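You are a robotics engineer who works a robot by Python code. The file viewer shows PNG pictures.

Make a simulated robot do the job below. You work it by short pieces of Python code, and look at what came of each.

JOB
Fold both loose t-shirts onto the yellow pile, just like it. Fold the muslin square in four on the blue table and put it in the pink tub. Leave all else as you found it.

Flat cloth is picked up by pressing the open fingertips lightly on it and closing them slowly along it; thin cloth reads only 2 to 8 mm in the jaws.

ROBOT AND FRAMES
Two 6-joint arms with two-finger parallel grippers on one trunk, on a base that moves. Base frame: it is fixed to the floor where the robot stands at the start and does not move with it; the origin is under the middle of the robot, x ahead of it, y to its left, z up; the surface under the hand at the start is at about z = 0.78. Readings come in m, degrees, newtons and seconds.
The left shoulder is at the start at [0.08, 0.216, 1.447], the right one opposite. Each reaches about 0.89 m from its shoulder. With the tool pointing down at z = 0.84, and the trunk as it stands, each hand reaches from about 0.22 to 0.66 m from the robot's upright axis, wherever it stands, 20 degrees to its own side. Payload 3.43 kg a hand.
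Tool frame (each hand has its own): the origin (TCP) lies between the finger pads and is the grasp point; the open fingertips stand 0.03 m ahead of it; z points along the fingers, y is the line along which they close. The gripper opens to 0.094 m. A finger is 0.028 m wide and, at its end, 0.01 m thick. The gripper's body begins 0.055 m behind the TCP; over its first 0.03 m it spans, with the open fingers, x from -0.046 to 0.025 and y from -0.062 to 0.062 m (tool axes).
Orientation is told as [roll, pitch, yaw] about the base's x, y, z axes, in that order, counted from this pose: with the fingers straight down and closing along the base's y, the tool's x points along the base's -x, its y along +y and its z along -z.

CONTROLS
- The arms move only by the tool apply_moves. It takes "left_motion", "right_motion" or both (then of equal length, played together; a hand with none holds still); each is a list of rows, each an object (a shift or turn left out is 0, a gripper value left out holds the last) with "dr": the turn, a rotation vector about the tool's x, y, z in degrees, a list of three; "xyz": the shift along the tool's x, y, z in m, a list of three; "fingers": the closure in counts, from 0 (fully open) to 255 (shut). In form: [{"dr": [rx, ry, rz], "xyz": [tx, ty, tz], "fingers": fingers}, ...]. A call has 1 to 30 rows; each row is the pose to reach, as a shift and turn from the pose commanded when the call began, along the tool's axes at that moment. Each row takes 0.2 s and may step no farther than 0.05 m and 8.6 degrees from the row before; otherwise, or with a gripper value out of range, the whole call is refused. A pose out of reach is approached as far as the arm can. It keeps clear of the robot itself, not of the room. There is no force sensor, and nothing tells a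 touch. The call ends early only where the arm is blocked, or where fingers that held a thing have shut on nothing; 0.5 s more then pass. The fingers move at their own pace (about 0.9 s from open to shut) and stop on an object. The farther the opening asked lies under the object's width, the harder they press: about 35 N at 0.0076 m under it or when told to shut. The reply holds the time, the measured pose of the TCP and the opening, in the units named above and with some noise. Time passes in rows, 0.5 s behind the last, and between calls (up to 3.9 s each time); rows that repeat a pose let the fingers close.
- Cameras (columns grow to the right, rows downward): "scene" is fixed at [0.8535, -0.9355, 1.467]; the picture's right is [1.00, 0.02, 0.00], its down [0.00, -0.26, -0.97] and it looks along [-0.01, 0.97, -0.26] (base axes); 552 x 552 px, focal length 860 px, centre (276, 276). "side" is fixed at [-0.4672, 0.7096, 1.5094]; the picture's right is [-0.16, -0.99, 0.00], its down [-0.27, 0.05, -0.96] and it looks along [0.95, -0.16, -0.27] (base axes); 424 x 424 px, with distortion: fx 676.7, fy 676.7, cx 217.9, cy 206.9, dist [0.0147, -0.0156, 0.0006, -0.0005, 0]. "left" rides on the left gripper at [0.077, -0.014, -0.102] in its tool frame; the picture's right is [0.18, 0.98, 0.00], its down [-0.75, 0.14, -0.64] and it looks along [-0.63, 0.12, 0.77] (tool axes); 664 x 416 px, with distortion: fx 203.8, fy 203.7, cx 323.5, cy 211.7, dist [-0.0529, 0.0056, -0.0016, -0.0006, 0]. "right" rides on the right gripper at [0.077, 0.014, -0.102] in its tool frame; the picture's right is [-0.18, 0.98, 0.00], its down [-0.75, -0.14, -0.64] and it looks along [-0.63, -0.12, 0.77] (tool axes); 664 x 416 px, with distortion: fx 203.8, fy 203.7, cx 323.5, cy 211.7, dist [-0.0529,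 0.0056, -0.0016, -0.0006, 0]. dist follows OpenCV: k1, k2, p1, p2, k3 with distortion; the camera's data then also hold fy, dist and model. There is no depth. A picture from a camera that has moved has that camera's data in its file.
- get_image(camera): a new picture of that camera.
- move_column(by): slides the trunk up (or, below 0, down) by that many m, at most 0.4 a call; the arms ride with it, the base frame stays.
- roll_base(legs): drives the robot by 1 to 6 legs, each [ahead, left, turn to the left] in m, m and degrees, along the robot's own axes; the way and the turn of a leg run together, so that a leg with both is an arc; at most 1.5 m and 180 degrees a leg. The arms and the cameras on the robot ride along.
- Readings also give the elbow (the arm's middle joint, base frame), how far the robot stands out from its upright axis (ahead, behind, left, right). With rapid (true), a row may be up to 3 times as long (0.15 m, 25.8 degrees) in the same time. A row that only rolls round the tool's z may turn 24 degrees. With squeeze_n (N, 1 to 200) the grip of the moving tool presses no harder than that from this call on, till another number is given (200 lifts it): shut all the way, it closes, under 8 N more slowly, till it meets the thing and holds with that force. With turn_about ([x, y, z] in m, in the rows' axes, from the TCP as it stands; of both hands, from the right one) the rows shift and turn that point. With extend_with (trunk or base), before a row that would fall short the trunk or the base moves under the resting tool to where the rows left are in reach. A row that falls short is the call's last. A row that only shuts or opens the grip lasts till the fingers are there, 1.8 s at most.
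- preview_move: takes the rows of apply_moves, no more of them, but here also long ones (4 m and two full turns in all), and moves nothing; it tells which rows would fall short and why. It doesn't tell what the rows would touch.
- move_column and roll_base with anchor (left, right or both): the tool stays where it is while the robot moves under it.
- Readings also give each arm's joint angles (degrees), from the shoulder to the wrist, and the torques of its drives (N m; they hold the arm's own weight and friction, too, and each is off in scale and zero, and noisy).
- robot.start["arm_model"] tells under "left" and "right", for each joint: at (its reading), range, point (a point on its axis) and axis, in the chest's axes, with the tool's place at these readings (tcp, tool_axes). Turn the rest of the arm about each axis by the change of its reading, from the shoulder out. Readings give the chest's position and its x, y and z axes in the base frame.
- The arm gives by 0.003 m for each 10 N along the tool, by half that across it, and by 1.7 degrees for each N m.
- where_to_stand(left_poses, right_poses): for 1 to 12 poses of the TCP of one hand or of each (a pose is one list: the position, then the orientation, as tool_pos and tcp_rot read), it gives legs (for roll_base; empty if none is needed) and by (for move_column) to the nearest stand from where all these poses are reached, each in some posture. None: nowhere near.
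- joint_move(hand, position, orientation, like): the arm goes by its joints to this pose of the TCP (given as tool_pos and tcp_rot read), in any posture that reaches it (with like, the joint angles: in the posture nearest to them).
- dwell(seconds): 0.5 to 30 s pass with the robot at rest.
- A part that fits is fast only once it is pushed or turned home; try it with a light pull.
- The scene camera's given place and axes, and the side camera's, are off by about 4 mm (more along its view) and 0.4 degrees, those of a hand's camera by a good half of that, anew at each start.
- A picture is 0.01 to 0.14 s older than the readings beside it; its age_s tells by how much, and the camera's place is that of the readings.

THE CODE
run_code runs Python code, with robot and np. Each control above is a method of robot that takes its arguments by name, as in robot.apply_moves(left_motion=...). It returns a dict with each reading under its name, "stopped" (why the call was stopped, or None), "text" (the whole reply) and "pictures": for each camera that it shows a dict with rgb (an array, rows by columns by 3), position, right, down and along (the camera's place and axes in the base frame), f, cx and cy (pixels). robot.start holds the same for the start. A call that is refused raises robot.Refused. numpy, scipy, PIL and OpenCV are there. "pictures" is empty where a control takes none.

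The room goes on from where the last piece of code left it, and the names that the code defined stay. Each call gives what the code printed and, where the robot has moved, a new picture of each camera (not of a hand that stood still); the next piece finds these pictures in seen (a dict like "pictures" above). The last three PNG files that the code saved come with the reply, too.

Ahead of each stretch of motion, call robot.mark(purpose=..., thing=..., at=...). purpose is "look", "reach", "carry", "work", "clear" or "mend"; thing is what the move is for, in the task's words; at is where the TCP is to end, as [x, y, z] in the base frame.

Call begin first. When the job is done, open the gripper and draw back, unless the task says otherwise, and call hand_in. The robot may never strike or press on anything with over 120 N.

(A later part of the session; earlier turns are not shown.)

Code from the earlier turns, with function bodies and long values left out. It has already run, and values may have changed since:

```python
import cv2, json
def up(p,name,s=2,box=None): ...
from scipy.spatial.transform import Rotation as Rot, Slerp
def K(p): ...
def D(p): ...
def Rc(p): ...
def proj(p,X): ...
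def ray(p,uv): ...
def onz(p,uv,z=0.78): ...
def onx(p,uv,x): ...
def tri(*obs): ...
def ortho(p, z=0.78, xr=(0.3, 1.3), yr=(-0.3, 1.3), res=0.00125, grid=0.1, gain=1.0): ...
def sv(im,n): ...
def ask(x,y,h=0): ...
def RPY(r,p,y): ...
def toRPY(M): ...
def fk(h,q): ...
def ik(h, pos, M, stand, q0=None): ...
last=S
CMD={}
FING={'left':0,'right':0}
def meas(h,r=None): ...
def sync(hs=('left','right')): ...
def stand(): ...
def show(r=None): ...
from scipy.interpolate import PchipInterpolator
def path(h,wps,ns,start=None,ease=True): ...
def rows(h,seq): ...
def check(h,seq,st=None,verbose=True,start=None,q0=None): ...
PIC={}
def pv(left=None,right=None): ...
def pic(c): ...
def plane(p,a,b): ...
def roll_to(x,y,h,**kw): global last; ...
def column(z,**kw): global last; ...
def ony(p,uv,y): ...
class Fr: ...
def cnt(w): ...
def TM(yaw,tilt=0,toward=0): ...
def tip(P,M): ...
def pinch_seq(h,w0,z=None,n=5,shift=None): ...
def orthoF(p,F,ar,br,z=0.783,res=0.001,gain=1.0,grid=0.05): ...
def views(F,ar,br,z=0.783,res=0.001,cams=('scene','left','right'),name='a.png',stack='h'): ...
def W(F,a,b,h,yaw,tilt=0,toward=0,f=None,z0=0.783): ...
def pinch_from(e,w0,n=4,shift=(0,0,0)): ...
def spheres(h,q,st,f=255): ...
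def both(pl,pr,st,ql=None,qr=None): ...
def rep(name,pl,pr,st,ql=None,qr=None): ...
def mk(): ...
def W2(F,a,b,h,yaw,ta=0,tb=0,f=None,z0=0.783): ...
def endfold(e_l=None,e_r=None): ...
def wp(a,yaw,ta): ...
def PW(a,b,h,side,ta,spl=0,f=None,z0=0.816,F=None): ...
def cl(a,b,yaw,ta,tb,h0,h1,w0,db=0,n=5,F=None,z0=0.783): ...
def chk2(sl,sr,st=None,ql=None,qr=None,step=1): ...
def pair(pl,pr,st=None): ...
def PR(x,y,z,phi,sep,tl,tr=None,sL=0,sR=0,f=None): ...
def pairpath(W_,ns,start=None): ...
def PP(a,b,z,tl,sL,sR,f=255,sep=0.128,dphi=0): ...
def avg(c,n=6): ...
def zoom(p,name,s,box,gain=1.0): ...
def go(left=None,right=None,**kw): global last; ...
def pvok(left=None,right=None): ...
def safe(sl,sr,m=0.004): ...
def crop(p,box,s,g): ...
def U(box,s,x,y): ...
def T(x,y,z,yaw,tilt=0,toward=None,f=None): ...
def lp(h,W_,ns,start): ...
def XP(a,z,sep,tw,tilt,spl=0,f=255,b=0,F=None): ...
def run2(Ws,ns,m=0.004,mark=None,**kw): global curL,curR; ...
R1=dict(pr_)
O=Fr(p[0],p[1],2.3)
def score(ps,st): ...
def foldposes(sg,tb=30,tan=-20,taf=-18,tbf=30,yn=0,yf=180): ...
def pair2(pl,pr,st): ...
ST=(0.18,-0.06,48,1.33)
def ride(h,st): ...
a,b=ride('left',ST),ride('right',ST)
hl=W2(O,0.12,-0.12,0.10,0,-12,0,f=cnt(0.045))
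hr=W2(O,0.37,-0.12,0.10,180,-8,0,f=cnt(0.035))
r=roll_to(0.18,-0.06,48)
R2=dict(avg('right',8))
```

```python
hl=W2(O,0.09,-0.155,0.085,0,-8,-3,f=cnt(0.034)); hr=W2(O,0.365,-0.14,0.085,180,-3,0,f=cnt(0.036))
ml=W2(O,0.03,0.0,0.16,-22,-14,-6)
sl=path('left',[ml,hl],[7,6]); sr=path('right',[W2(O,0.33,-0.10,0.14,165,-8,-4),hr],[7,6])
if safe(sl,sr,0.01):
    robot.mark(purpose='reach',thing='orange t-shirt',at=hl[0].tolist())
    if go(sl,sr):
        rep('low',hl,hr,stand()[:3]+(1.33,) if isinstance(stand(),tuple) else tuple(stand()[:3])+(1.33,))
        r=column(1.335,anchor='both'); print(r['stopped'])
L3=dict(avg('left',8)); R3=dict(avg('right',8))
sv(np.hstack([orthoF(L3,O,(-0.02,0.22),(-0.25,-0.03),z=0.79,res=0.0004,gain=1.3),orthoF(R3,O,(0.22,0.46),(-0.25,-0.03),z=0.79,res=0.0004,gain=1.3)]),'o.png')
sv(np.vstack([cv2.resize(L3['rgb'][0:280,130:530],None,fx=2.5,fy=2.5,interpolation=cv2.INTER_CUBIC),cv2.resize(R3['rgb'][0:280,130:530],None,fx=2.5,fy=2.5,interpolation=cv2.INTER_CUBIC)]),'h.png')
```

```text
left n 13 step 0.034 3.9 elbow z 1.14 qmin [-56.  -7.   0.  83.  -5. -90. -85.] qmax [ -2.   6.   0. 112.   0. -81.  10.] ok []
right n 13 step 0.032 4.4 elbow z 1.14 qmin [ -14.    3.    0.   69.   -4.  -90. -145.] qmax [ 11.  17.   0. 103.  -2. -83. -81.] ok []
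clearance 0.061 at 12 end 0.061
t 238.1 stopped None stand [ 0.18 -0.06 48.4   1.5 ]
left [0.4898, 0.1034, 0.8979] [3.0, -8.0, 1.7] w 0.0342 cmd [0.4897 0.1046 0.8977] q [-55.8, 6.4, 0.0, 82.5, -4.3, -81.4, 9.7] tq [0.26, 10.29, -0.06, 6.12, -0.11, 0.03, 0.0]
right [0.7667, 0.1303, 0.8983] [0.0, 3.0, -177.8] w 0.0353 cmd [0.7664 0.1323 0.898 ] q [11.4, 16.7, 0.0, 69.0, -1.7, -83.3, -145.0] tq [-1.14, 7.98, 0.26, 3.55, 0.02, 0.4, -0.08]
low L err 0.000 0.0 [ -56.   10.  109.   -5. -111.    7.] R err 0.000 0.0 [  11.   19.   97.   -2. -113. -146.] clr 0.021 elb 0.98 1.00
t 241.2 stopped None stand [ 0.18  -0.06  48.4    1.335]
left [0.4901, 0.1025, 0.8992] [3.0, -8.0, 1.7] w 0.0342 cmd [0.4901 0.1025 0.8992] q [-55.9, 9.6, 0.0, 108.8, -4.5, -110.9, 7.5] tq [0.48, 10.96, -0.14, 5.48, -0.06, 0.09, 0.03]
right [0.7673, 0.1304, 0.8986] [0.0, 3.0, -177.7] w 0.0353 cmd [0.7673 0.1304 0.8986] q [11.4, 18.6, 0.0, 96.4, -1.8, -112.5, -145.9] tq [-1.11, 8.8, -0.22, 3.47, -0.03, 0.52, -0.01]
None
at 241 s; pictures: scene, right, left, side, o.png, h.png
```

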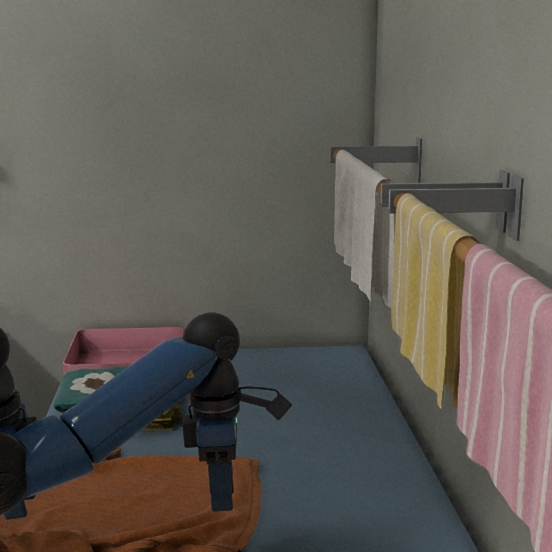

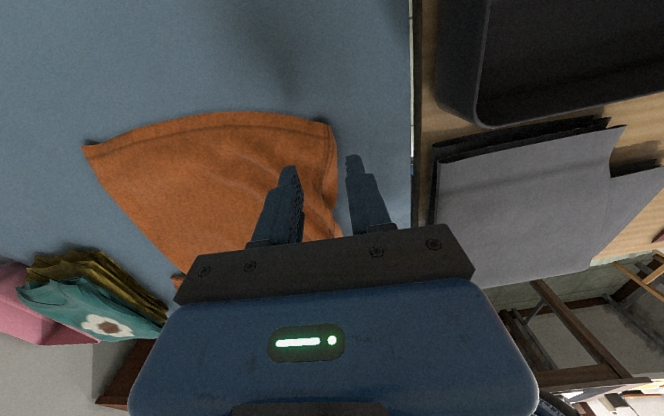

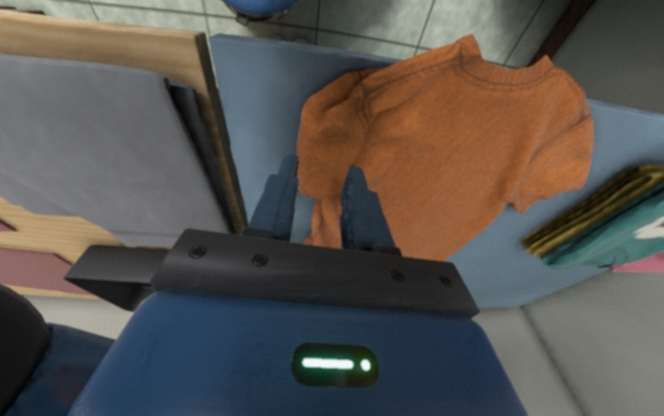

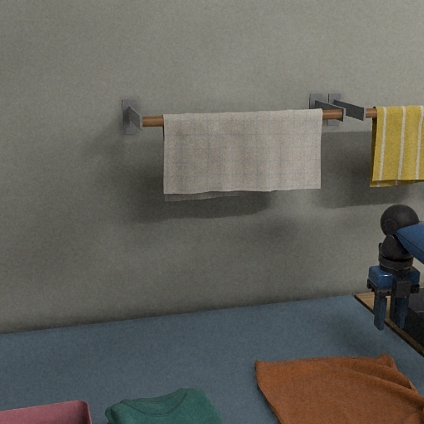

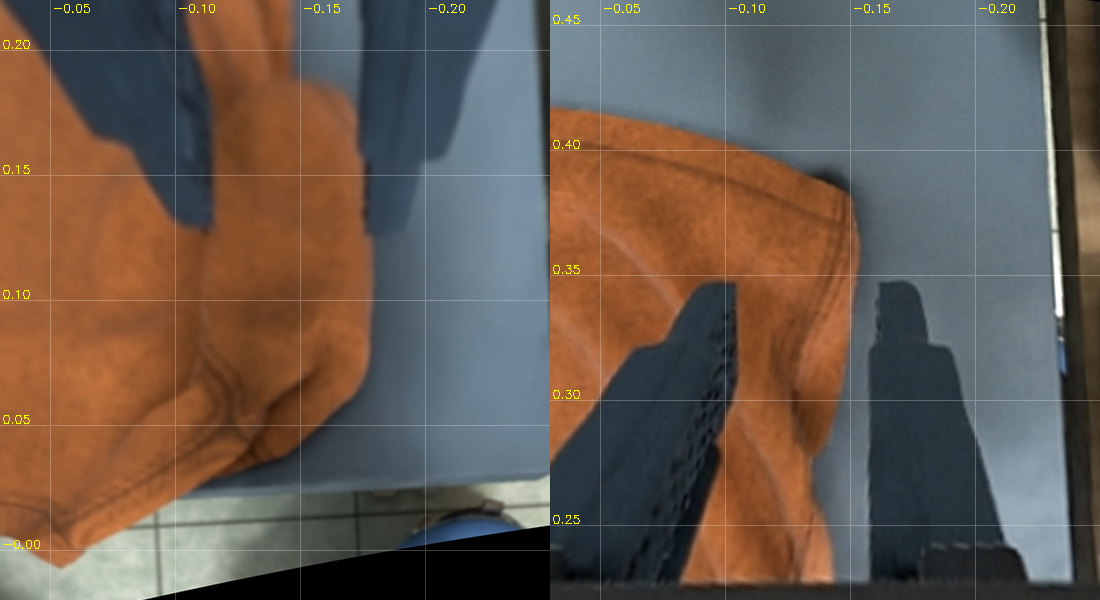

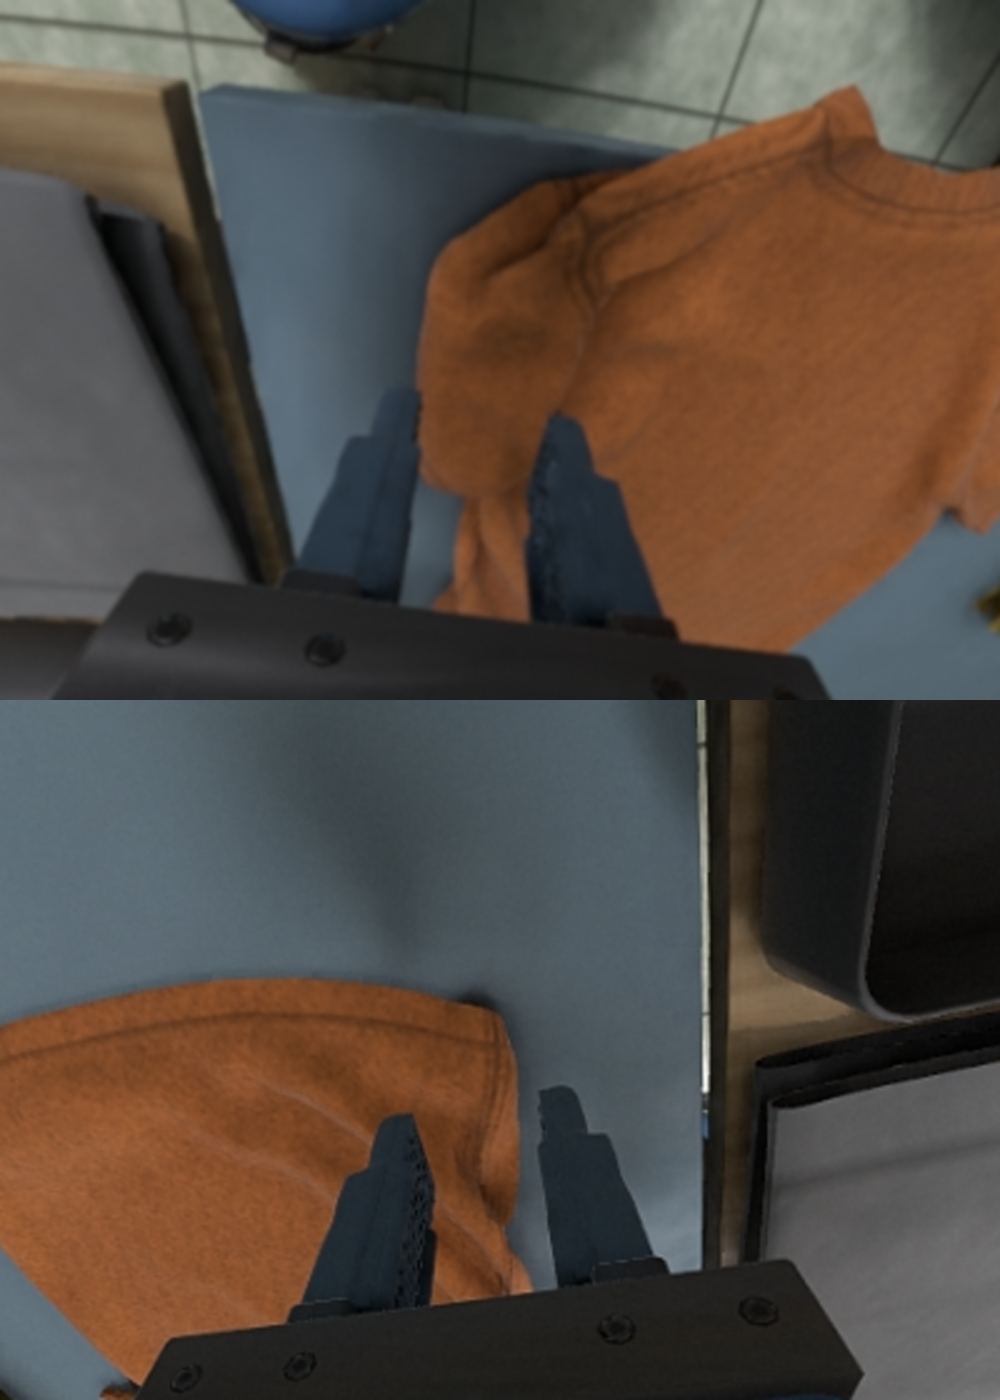

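```python
gl=W2(O,0.095,-0.165,0.0015,0,-7,-4,f=cnt(0.033)); gr=W2(O,0.362,-0.141,-0.001,180,-2,-2,f=cnt(0.030))
sl=path('left',[W2(O,0.095,-0.166,0.025,0,-7,-4,f=cnt(0.033)),gl],[3,3])+cl(0.095,-0.165,0,-7,-4,0.0015,0.001,0.033,db=0.002,n=4,F=O)
sr=path('right',[W2(O,0.362,-0.142,0.025,180,-2,-2,f=cnt(0.030)),gr],[3,3])+cl(0.362,-0.141,180,-2,-2,-0.001,-0.001,0.030,db=0.002,n=4,F=O)
if safe(sl,sr,0.003):
    robot.mark(purpose='reach',thing='orange t-shirt',at=gl[0].tolist()); go(sl,sr)
def hands(name='h.png',s=2.2,box=(110,0,550,290),g=1.2):
    a_,b_=avg('left',3),avg('right',3)
    sv(np.vstack([cv2.resize(np.clip(p['rgb'][box[1]:box[3],box[0]:box[2]]*g,0,255).astype(np.uint8),None,fx=s,fy=s,interpolation=cv2.INTER_CUBIC) for p in(a_,b_)]),name)
hands()
```

```text
left n 12 step 0.026 0.5 elbow z 0.98 qmin [ -58.    8.    0.   95.   -5. -107.    9.] qmax [-57.   9.   0. 105.  -5. -97.  10.] ok []
right n 12 step 0.025 0.7 elbow z 1.00 qmin [  12.   15.    0.   85.   -1. -108. -146.] qmax [  12.   17.    0.   94.    1.  -98. -146.] ok []
clearance 0.02 at 0 end 0.037
PREVIEW left hand would fall short: row 2, 3, 4, 5, 6, 7, 8, 9, 10, 11, 12 (row 2: the arm would meet the robot's body; short by 0.007 m and 0.0 degrees; no clear posture reaches the last pose from here; it does with the base -0.1 m ahead and 0.0 to the left; it does with the tool turned by [-15.0, -1.0, -2.0] degrees about the base axes; with extend_with the robot looks for a place from which the rows are in reach)
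at 241 s; pictures: scene, side, h.png
```

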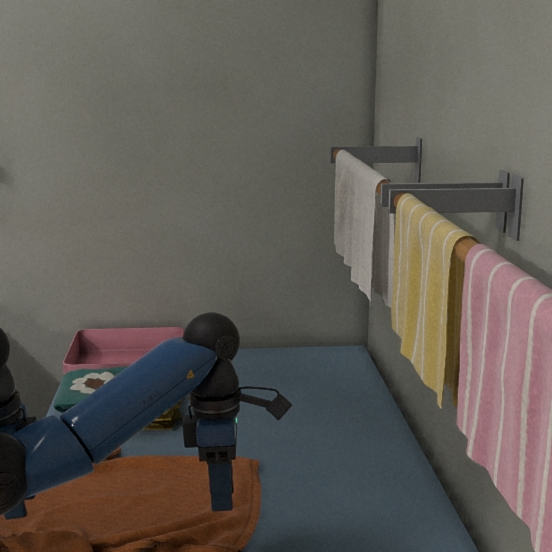

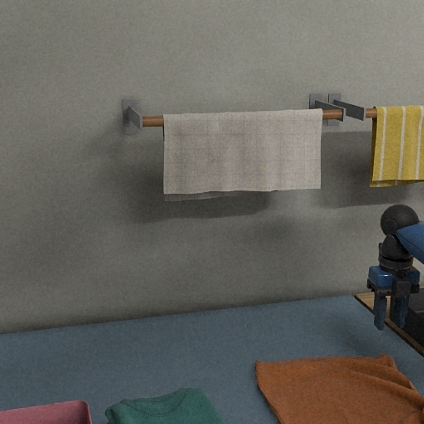

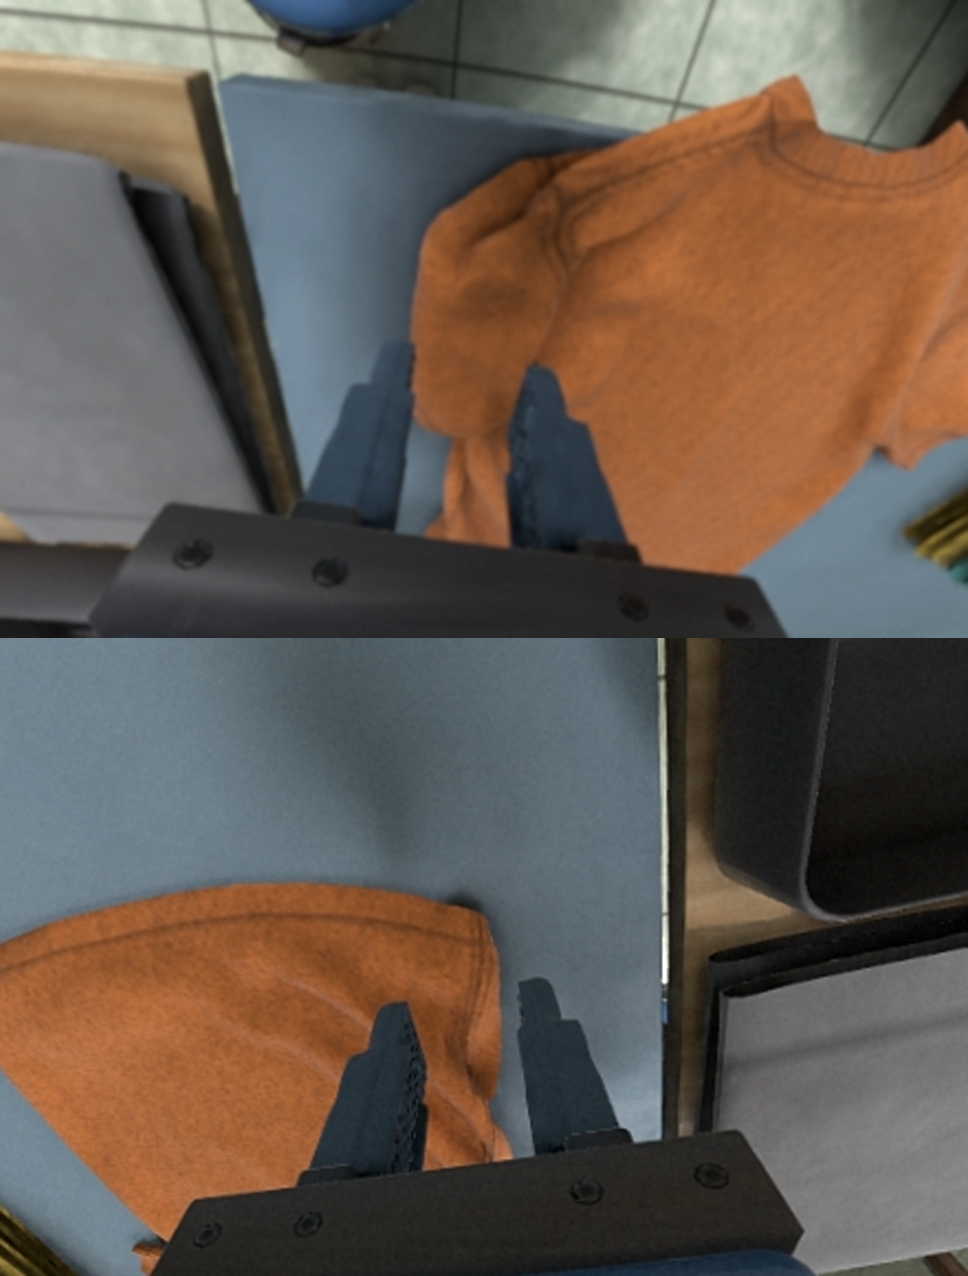

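```python
def pv1(h,pose):
    r=robot.preview_move(**{h+'_motion':rows(h,[pose])}); t=r['text']; return 'short' not in t or 'would fall short' not in t
def armgeo(h,pose,st=None):
    st=st or stand(); q,ep,ea,e=ik(h,pose[0],pose[1],st,last[h+'_joint angles']); pts=fk(h,q)[2]; o=np.array([0,0,st[3]])
    return pts[3]+o,pts[4]+o,pts[5]+o
for b_,h_ in((-0.165,0.002),(-0.20,0.03)):
  for ta,tb in((-7,-4),(-4,0),(0,0),(0,4),(4,0),(-5,8),(5,5),(8,0),(0,12)):
    ps_=W2(O,0.095,b_,h_,0,ta,tb,f=200); e,m,w=armgeo('left',ps_)
    d=(w-e)[:2]; n=np.array([-d[1],d[0]])/np.linalg.norm(d)
    print(b_,ta,tb,pv1('left',ps_),e.round(3),w.round(3),'dist to (0.15,0.08): %.3f'%((e[:2]-[0.15,0.08])@n))
```

```text
-0.165 -7 -4 False [0.126 0.143 0.981] [ 0.298 -0.125  1.018] dist to (0.15,0.08): 0.014
-0.165 -4 0 True [0.135 0.137 0.983] [ 0.318 -0.122  1.019] dist to (0.15,0.08): 0.021
-0.165 0 0 True [0.144 0.125 0.988] [ 0.329 -0.134  1.02 ] dist to (0.15,0.08): 0.021
-0.165 0 4 True [0.146 0.129 0.987] [ 0.341 -0.123  1.019] dist to (0.15,0.08): 0.027
-0.165 4 0 True [0.154 0.112 0.994] [ 0.34  -0.146  1.019] dist to (0.15,0.08): 0.022
-0.165 -5 8 True [0.136 0.148 0.981] [ 0.338 -0.097  1.017] dist to (0.15,0.08): 0.032
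-0.165 5 5 True [0.16  0.115 0.994] [ 0.358 -0.135  1.018] dist to (0.15,0.08): 0.029
-0.165 8 0 True [0.164 0.1   1.   ] [ 0.352 -0.158  1.018] dist to (0.15,0.08): 0.023
-0.165 0 12 True [0.151 0.136 0.987] [ 0.364 -0.1    1.015] dist to (0.15,0.08): 0.039
-0.2 -7 -4 False [0.126 0.128 0.984] [ 0.272 -0.149  1.046] dist to (0.15,0.08): 0.001
-0.2 -4 0 False [0.133 0.124 0.987] [ 0.293 -0.147  1.047] dist to (0.15,0.08): 0.008
-0.2 0 0 False [0.142 0.111 0.991] [ 0.304 -0.158  1.048] dist to (0.15,0.08): 0.009
-0.2 0 4 True [0.144 0.117 0.99 ] [ 0.316 -0.147  1.047] dist to (0.15,0.08): 0.015
-0.2 4 0 False [0.151 0.099 0.997] [ 0.315 -0.17   1.047] dist to (0.15,0.08): 0.011
-0.2 -5 8 True [0.134 0.137 0.984] [ 0.313 -0.121  1.045] dist to (0.15,0.08): 0.019
-0.2 5 5 True [0.156 0.103 0.997] [ 0.333 -0.159  1.046] dist to (0.15,0.08): 0.018
-0.2 8 0 False [0.159 0.087 1.003] [ 0.327 -0.182  1.046] dist to (0.15,0.08): 0.012
-0.2 0 12 True [0.148 0.126 0.989] [ 0.339 -0.124  1.043] dist to (0.15,0.08): 0.026
at 241 s; pictures: scene, side
```

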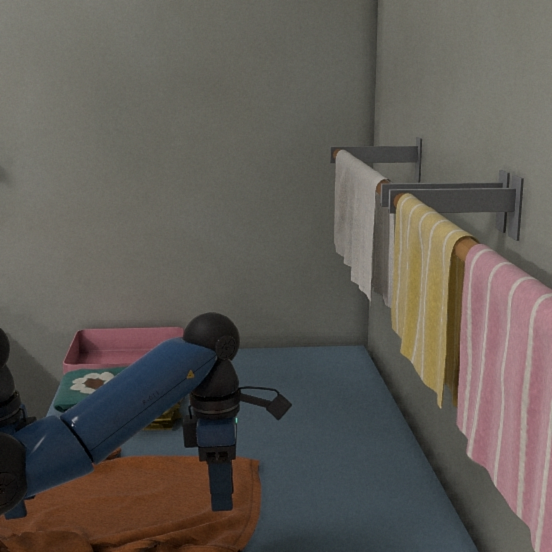

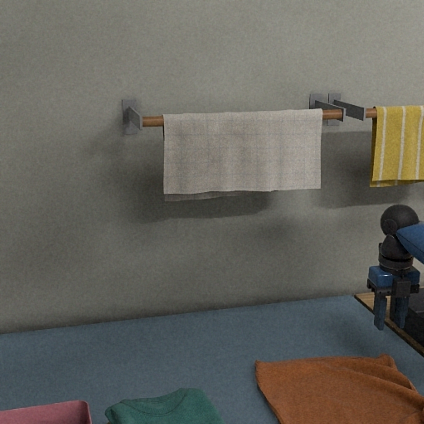

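```python
gl=W2(O,0.095,-0.165,0.0,0,-4,0,f=cnt(0.033)); gr=W2(O,0.362,-0.141,-0.001,180,-2,-2,f=cnt(0.030))
sl=path('left',[W2(O,0.095,-0.166,0.025,0,-4,0.5,f=cnt(0.033)),gl],[3,3])+cl(0.095,-0.165,0,-4,0,0.0,0.0,0.033,db=0.002,n=4,F=O)
sr=path('right',[W2(O,0.362,-0.142,0.025,180,-2,-2,f=cnt(0.030)),gr],[3,3])+cl(0.362,-0.141,180,-2,-2,-0.001,-0.001,0.030,db=0.002,n=4,F=O)
if safe(sl,sr,0.003):
    robot.mark(purpose='reach',thing='orange t-shirt',at=gl[0].tolist()); go(sl,sr)
hands()
```

```text
left n 12 step 0.025 1.8 elbow z 0.98 qmin [ -56.    9.    0.   93.   -3. -107.    8.] qmax [-55.  10.   0. 104.  -0. -99.   9.] ok []
right n 12 step 0.025 0.7 elbow z 1.00 qmin [  12.   15.    0.   85.   -1. -108. -146.] qmax [  12.   17.    0.   94.    1.  -98. -146.] ok []
clearance 0.021 at 0 end 0.037
t 245.6 stopped None stand [ 0.18  -0.06  48.4    1.335]
left [0.4971, 0.0983, 0.8137] [0.2, -4.1, 2.5] w 0.0034 cmd [0.497  0.0985 0.8129] q [-54.7, 9.5, 0.0, 93.4, -0.8, -98.9, 8.6] tq [0.31, 9.75, -0.08, 4.8, 0.23, -0.04, 0.02]
right [0.763, 0.1321, 0.8137] [-2.1, 2.0, -177.8] w 0.0025 cmd [0.7639 0.1322 0.812 ] q [11.9, 15.4, 0.0, 85.3, 0.6, -97.9, -145.6] tq [-1.44, 6.99, 0.32, 3.08, -0.03, 0.35, 0.1]
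at 246 s; pictures: scene, right, left, side, h.png
```

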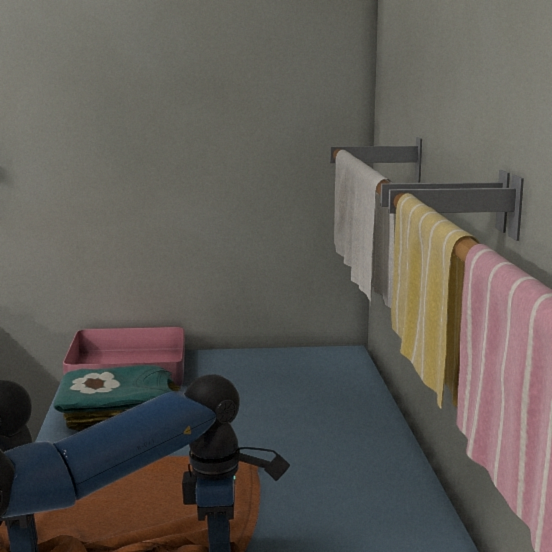

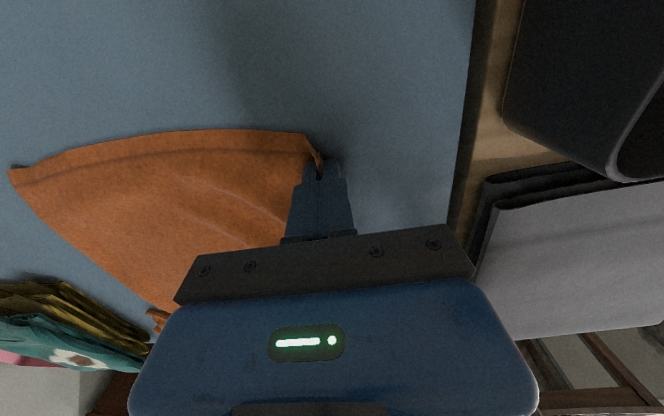

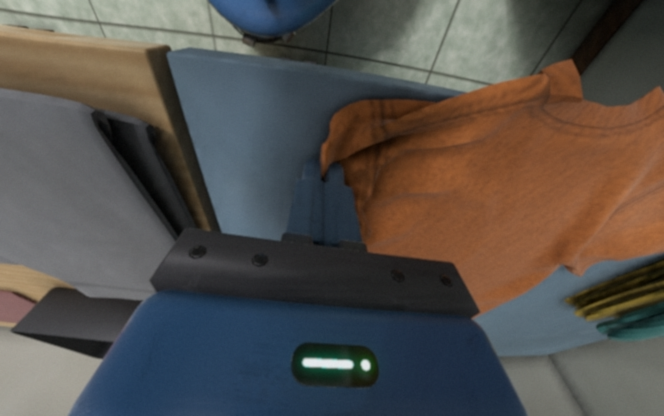

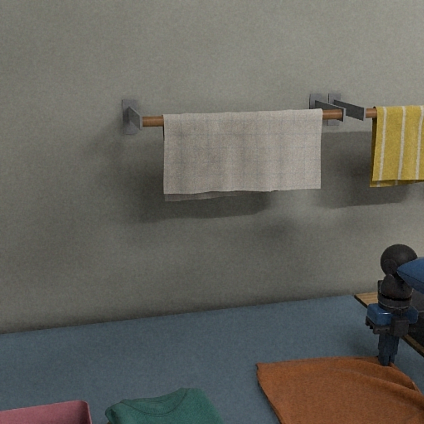

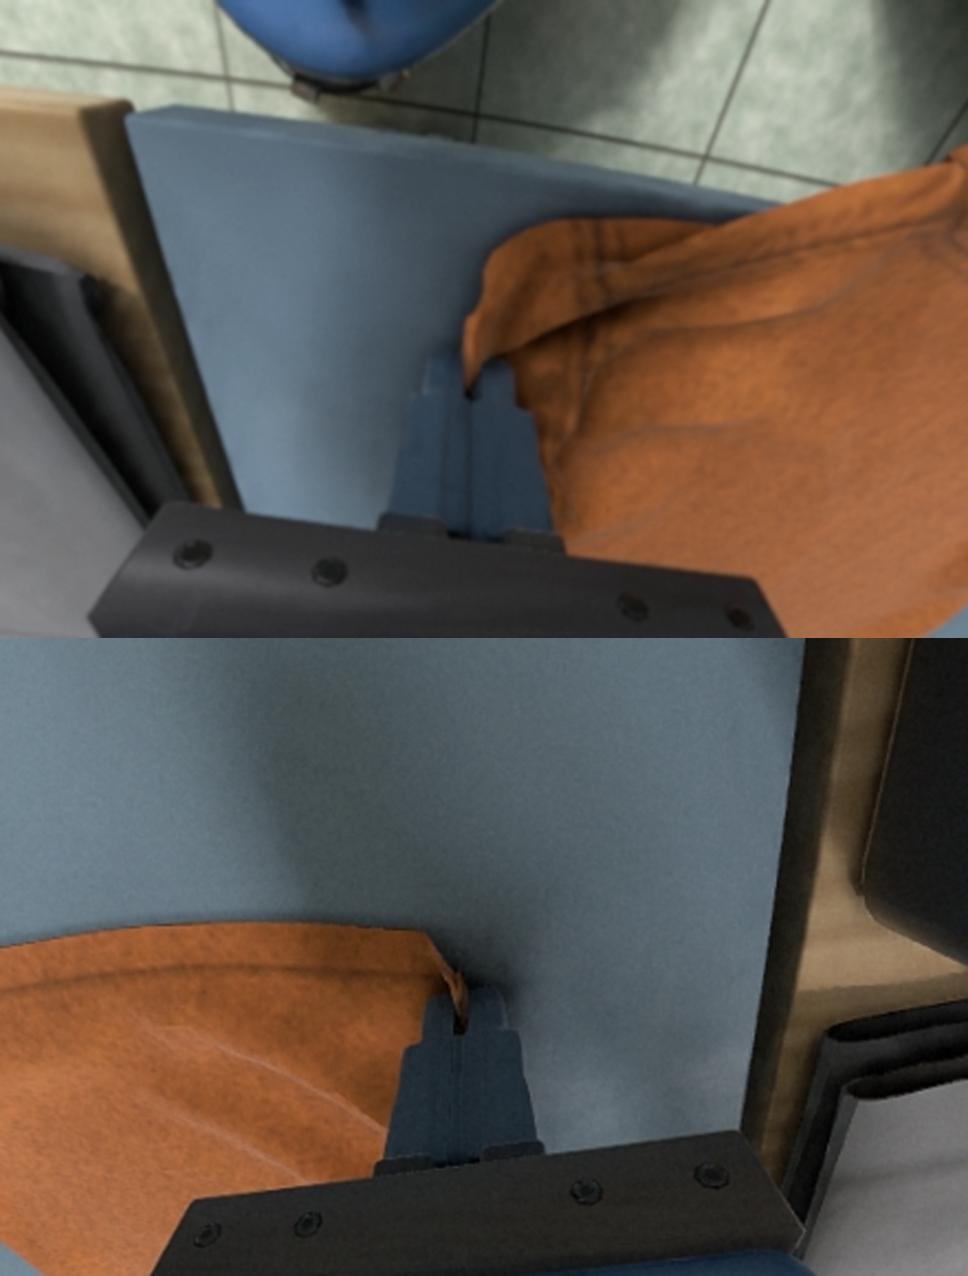

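```python
sv(np.hstack([orthoF(PIC['left'],O,(-0.03,0.22),(-0.22,0.16),z=0.788,res=0.0005,gain=1.3),orthoF(PIC['right'],O,(0.20,0.45),(-0.22,0.16),z=0.788,res=0.0005,gain=1.5)]),'o.png')
```

```text
at 246 s; pictures: o.png
```

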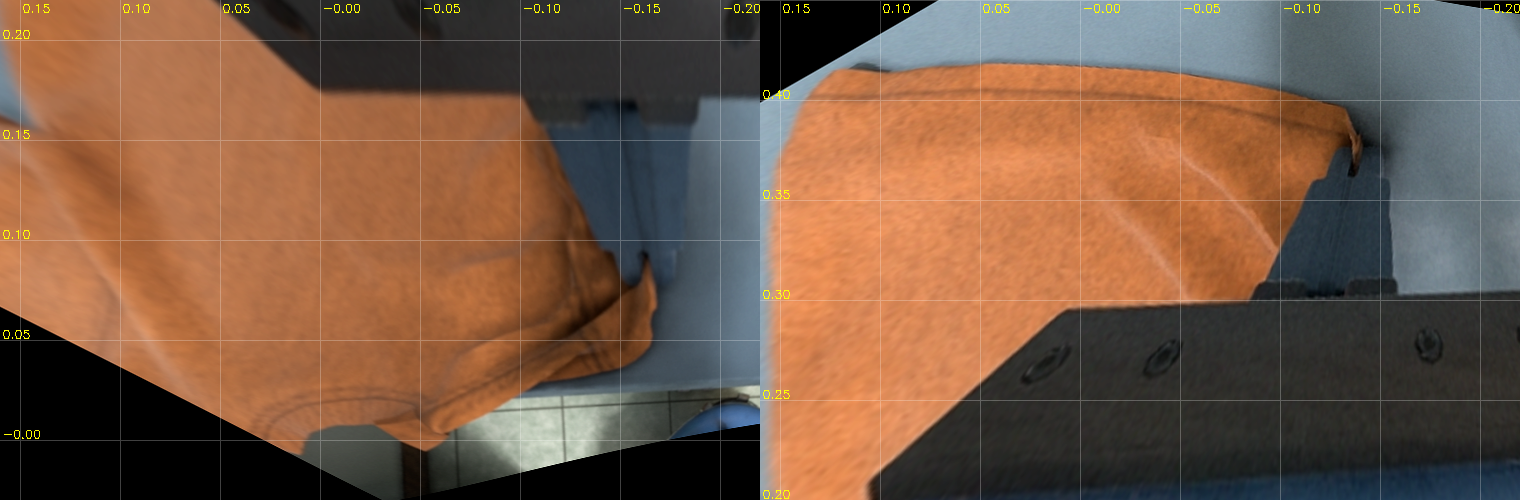

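```python
def op(F,W_,ns,start,z0=0.783):
    """smooth path in (a,b,h,yaw,ta,tb,f) of the fingertip"""
    A=np.array([start]+list(W_),float); t=np.r_[0,np.cumsum(ns)]; V=PchipInterpolator(t,A)(np.arange(1,t[-1]+1))
    return [W2(F,*v[:6],f=int(round(v[6])),z0=z0) for v in V]
oL=[0.095,-0.163,0.0,0,-4,0,255]; oR=[0.362,-0.139,-0.001,180,-2,-2,255]
def run(F,WL,WR,ns,mark,m=0.003,z0=0.783,dry=False,**kw):
    global oL,oR
    sl=op(F,WL,ns,oL,z0) if WL else None; sr=op(F,WR,ns,oR,z0) if WR else None
    if safe(sl,sr,m) and not dry:
        robot.mark(purpose=mark[0],thing=mark[1],at=(sr or sl)[-1][0].tolist())
        if go(sl,sr,**kw):
            if WL: oL=list(WL[-1])
            if WR: oR=list(WR[-1])
            return True
    return False
WL=[[0.093,-0.158,0.032,0,-7,5,255],[0.092,-0.125,0.062,0,-13,12,255],[0.092,-0.07,0.058,0,-16,24,255],[0.093,-0.028,0.022,0,-14,36,255]]
WR=[[0.368,-0.136,0.02,180,-4,3,255],[0.374,-0.115,0.038,180,-8,10,255],[0.375,-0.08,0.036,180,-14,20,255],[0.375,-0.052,0.017,180,-18,30,255]]
print(run(O,WL,WR,[3,3,3,3],('work','orange t-shirt')))
hands()
sv(np.hstack([orthoF(PIC['left'],O,(-0.03,0.22),(-0.22,0.16),z=0.788,res=0.0005,gain=1.3),orthoF(PIC['right'],O,(0.20,0.45),(-0.22,0.16),z=0.788,res=0.0005,gain=1.5)]),'o.png')
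zoom(avg('scene',4),'s.png',3,(0,380,400,552),1.8)
```

```text
left n 12 step 0.023 4.4 elbow z 0.98 qmin [ -54.    4.    0.   87.    1. -102.  -19.] qmax [-16.  10.   0. 109.  39. -99.   8.] ok []
right n 12 step 0.014 4.1 elbow z 1.00 qmin [  -9.   16.    0.   44.  -32. -104. -145.] qmax [  11.   38.    0.   85.   -1.  -96. -129.] ok []
clearance 0.034 at 1 end 0.104
t 249.2 stopped None stand [ 0.18  -0.06  48.4    1.335]
left [0.483, 0.2509, 0.8276] [-36.5, -11.5, 10.7] w 0.0032 cmd [0.4838 0.2502 0.8285] q [-16.5, 10.2, 0.0, 87.2, 38.5, -99.6, -19.1] tq [0.35, 11.18, -0.14, 6.02, 1.01, -0.18, 0.07]
right [0.7643, 0.2343, 0.8246] [31.2, 15.5, -168.5] w 0.0025 cmd [0.7646 0.2346 0.8247] q [-8.9, 37.8, 0.0, 44.8, -31.9, -96.0, -129.4] tq [-0.86, 11.97, -0.21, 3.5, -0.8, 0.13, -0.01]
True
at 249 s; pictures: scene, right, left, side, h.png, o.png, s.png
```

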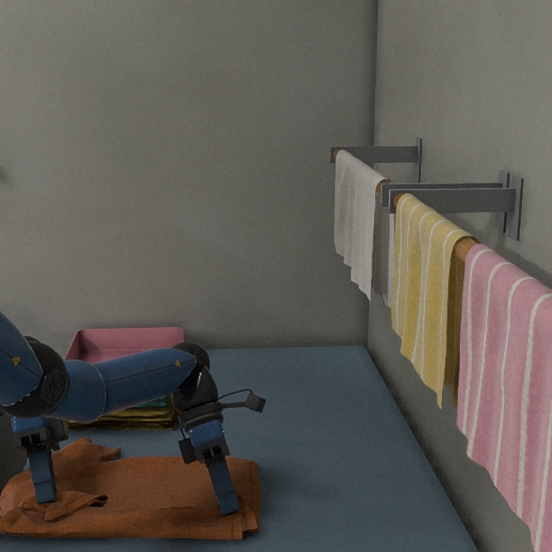

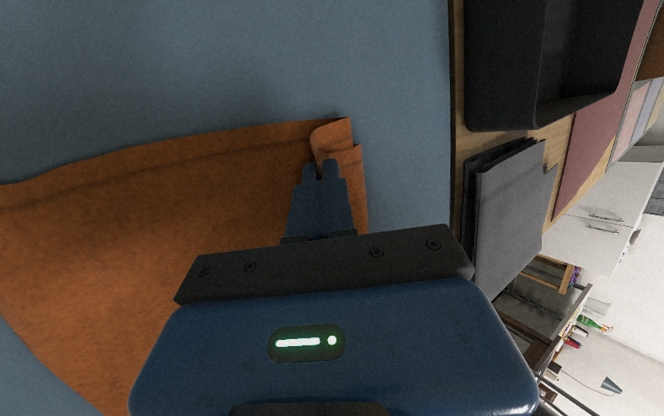

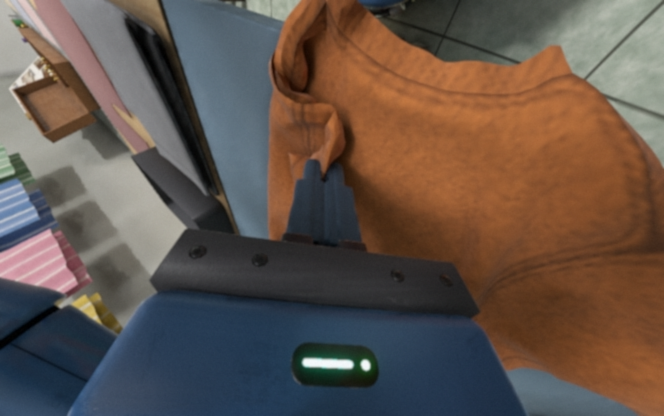

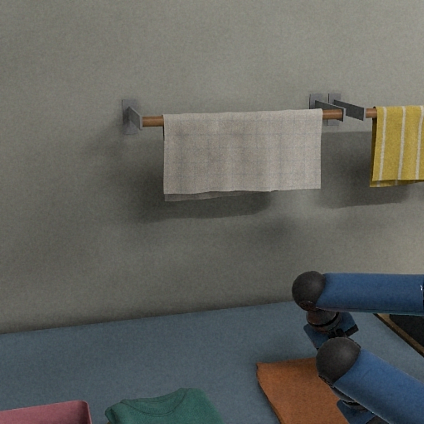

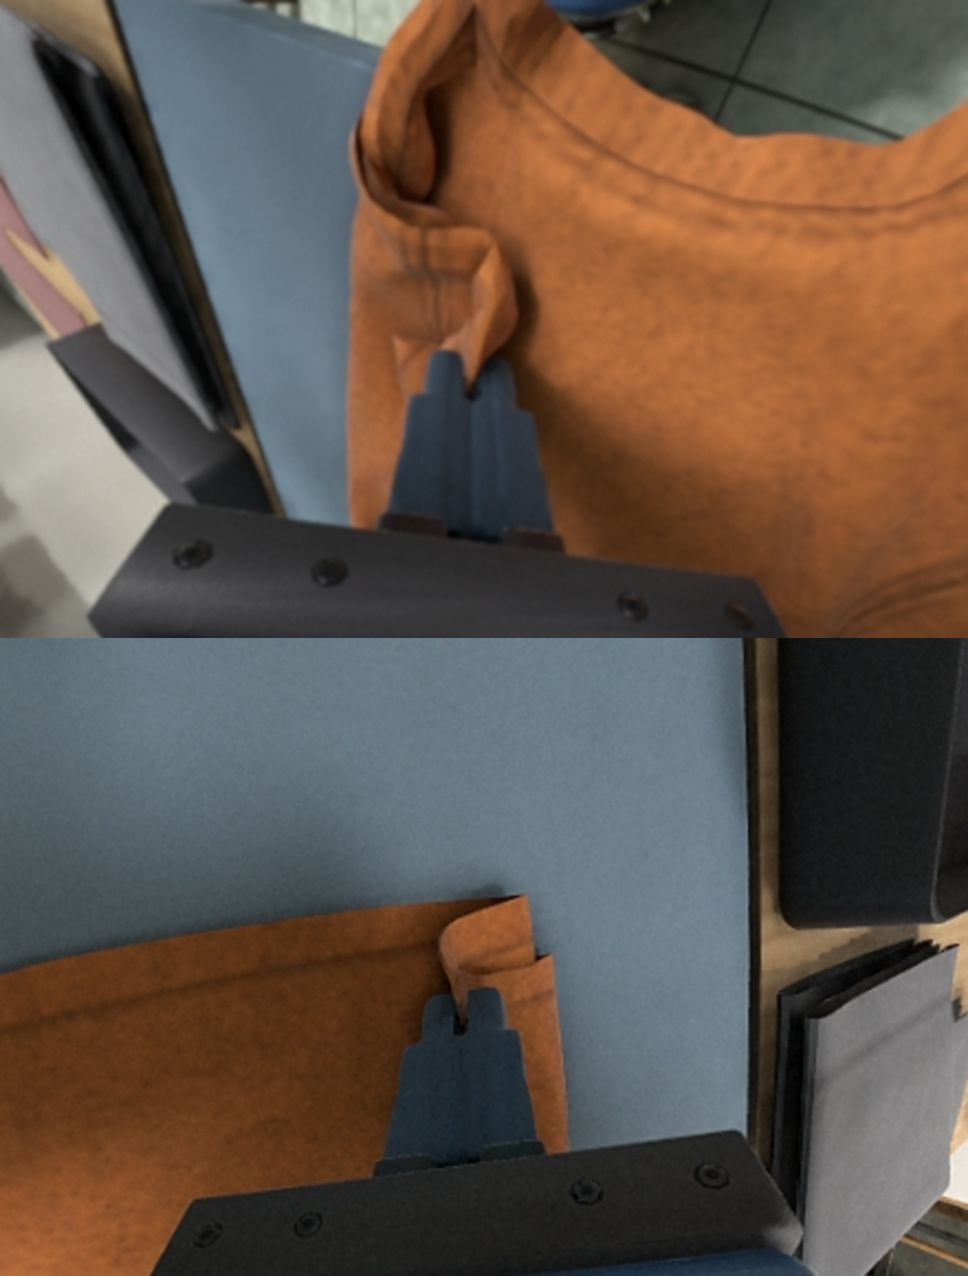

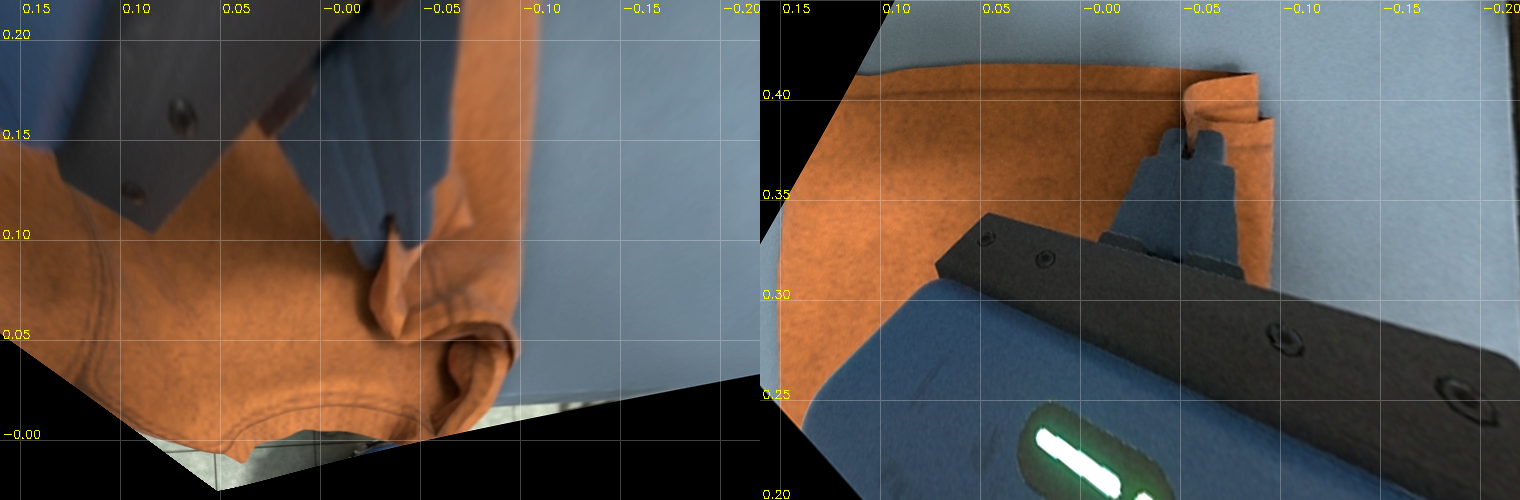

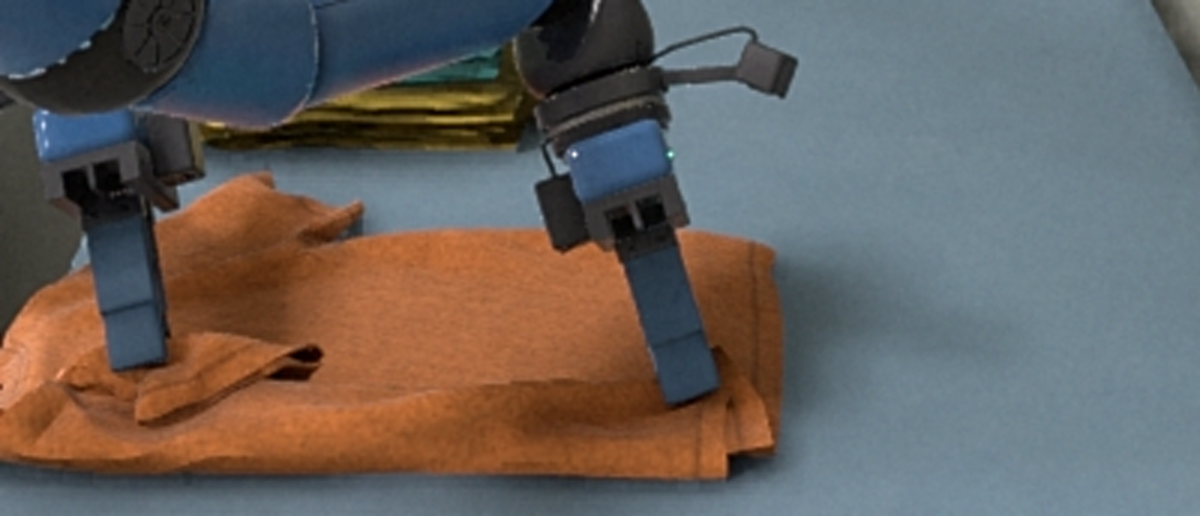

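```python
f1=cnt(0.018)
WL=[[0.092,-0.008,0.017,0,-14,40,255],[0.092,-0.008,0.017,0,-14,40,f1],[0.092,0.025,0.018,0,-14,38,f1],[0.09,0.05,0.06,0,-14,22,f1]]
WR=[[0.376,-0.044,0.014,180,-20,32,255],[0.376,-0.044,0.014,180,-20,32,f1],[0.374,-0.012,0.014,180,-22,24,f1],[0.365,0.0,0.06,180,-22,10,f1]]
print(run(O,WL,WR,[2,1,3,3],('work','orange t-shirt')))
def look(F=None,ar=(-0.03,0.45),br=(-0.15,0.26),res=0.0008,z=0.79,cams=('scene','left','right')):
    for c in cams: avg(c,3)
    sv(np.hstack([orthoF(PIC[c],F or O,ar,br,z=z,res=res,gain=1.7 if c in('scene','side') else 1.3) for c in cams]),'o.png')
hands(); look(); zoom(PIC['scene'],'s.png',3,(0,380,400,552),1.8)
```

```text
left n 9 step 0.022 7.3 elbow z 0.99 qmin [ -14.   12.    0.   78.   27. -106.  -26.] qmax [ -10.   16.    0.   95.   42. -101.  -22.] ok []
right n 9 step 0.023 5.4 elbow z 1.04 qmin [ -11.   29.    0.   37.  -34.  -95. -129.] qmax [ -10.   41.    0.   71.  -24.  -90. -125.] ok []
clearance 0.111 at 0 end 0.119
t 256.3 stopped None stand [ 0.18  -0.061 48.4    1.335]
left [0.4766, 0.3219, 0.8691] [-22.6, -12.9, 7.9] w 0.0182 cmd [0.4779 0.3218 0.87  ] q [-12.9, 13.4, 0.0, 94.6, 27.0, -105.8, -22.3] tq [0.34, 12.8, -0.08, 5.93, 0.76, 0.02, 0.02]
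right [0.75, 0.2761, 0.8704] [10.4, 21.8, -173.8] w 0.0184 cmd [0.7509 0.2766 0.8704] q [-9.9, 29.2, 0.0, 71.2, -23.6, -94.9, -129.1] tq [-0.84, 11.18, 0.56, 3.83, -0.64, 0.52, 0.08]
True
at 256 s; pictures: scene, right, left, side, h.png, o.png, s.png
```

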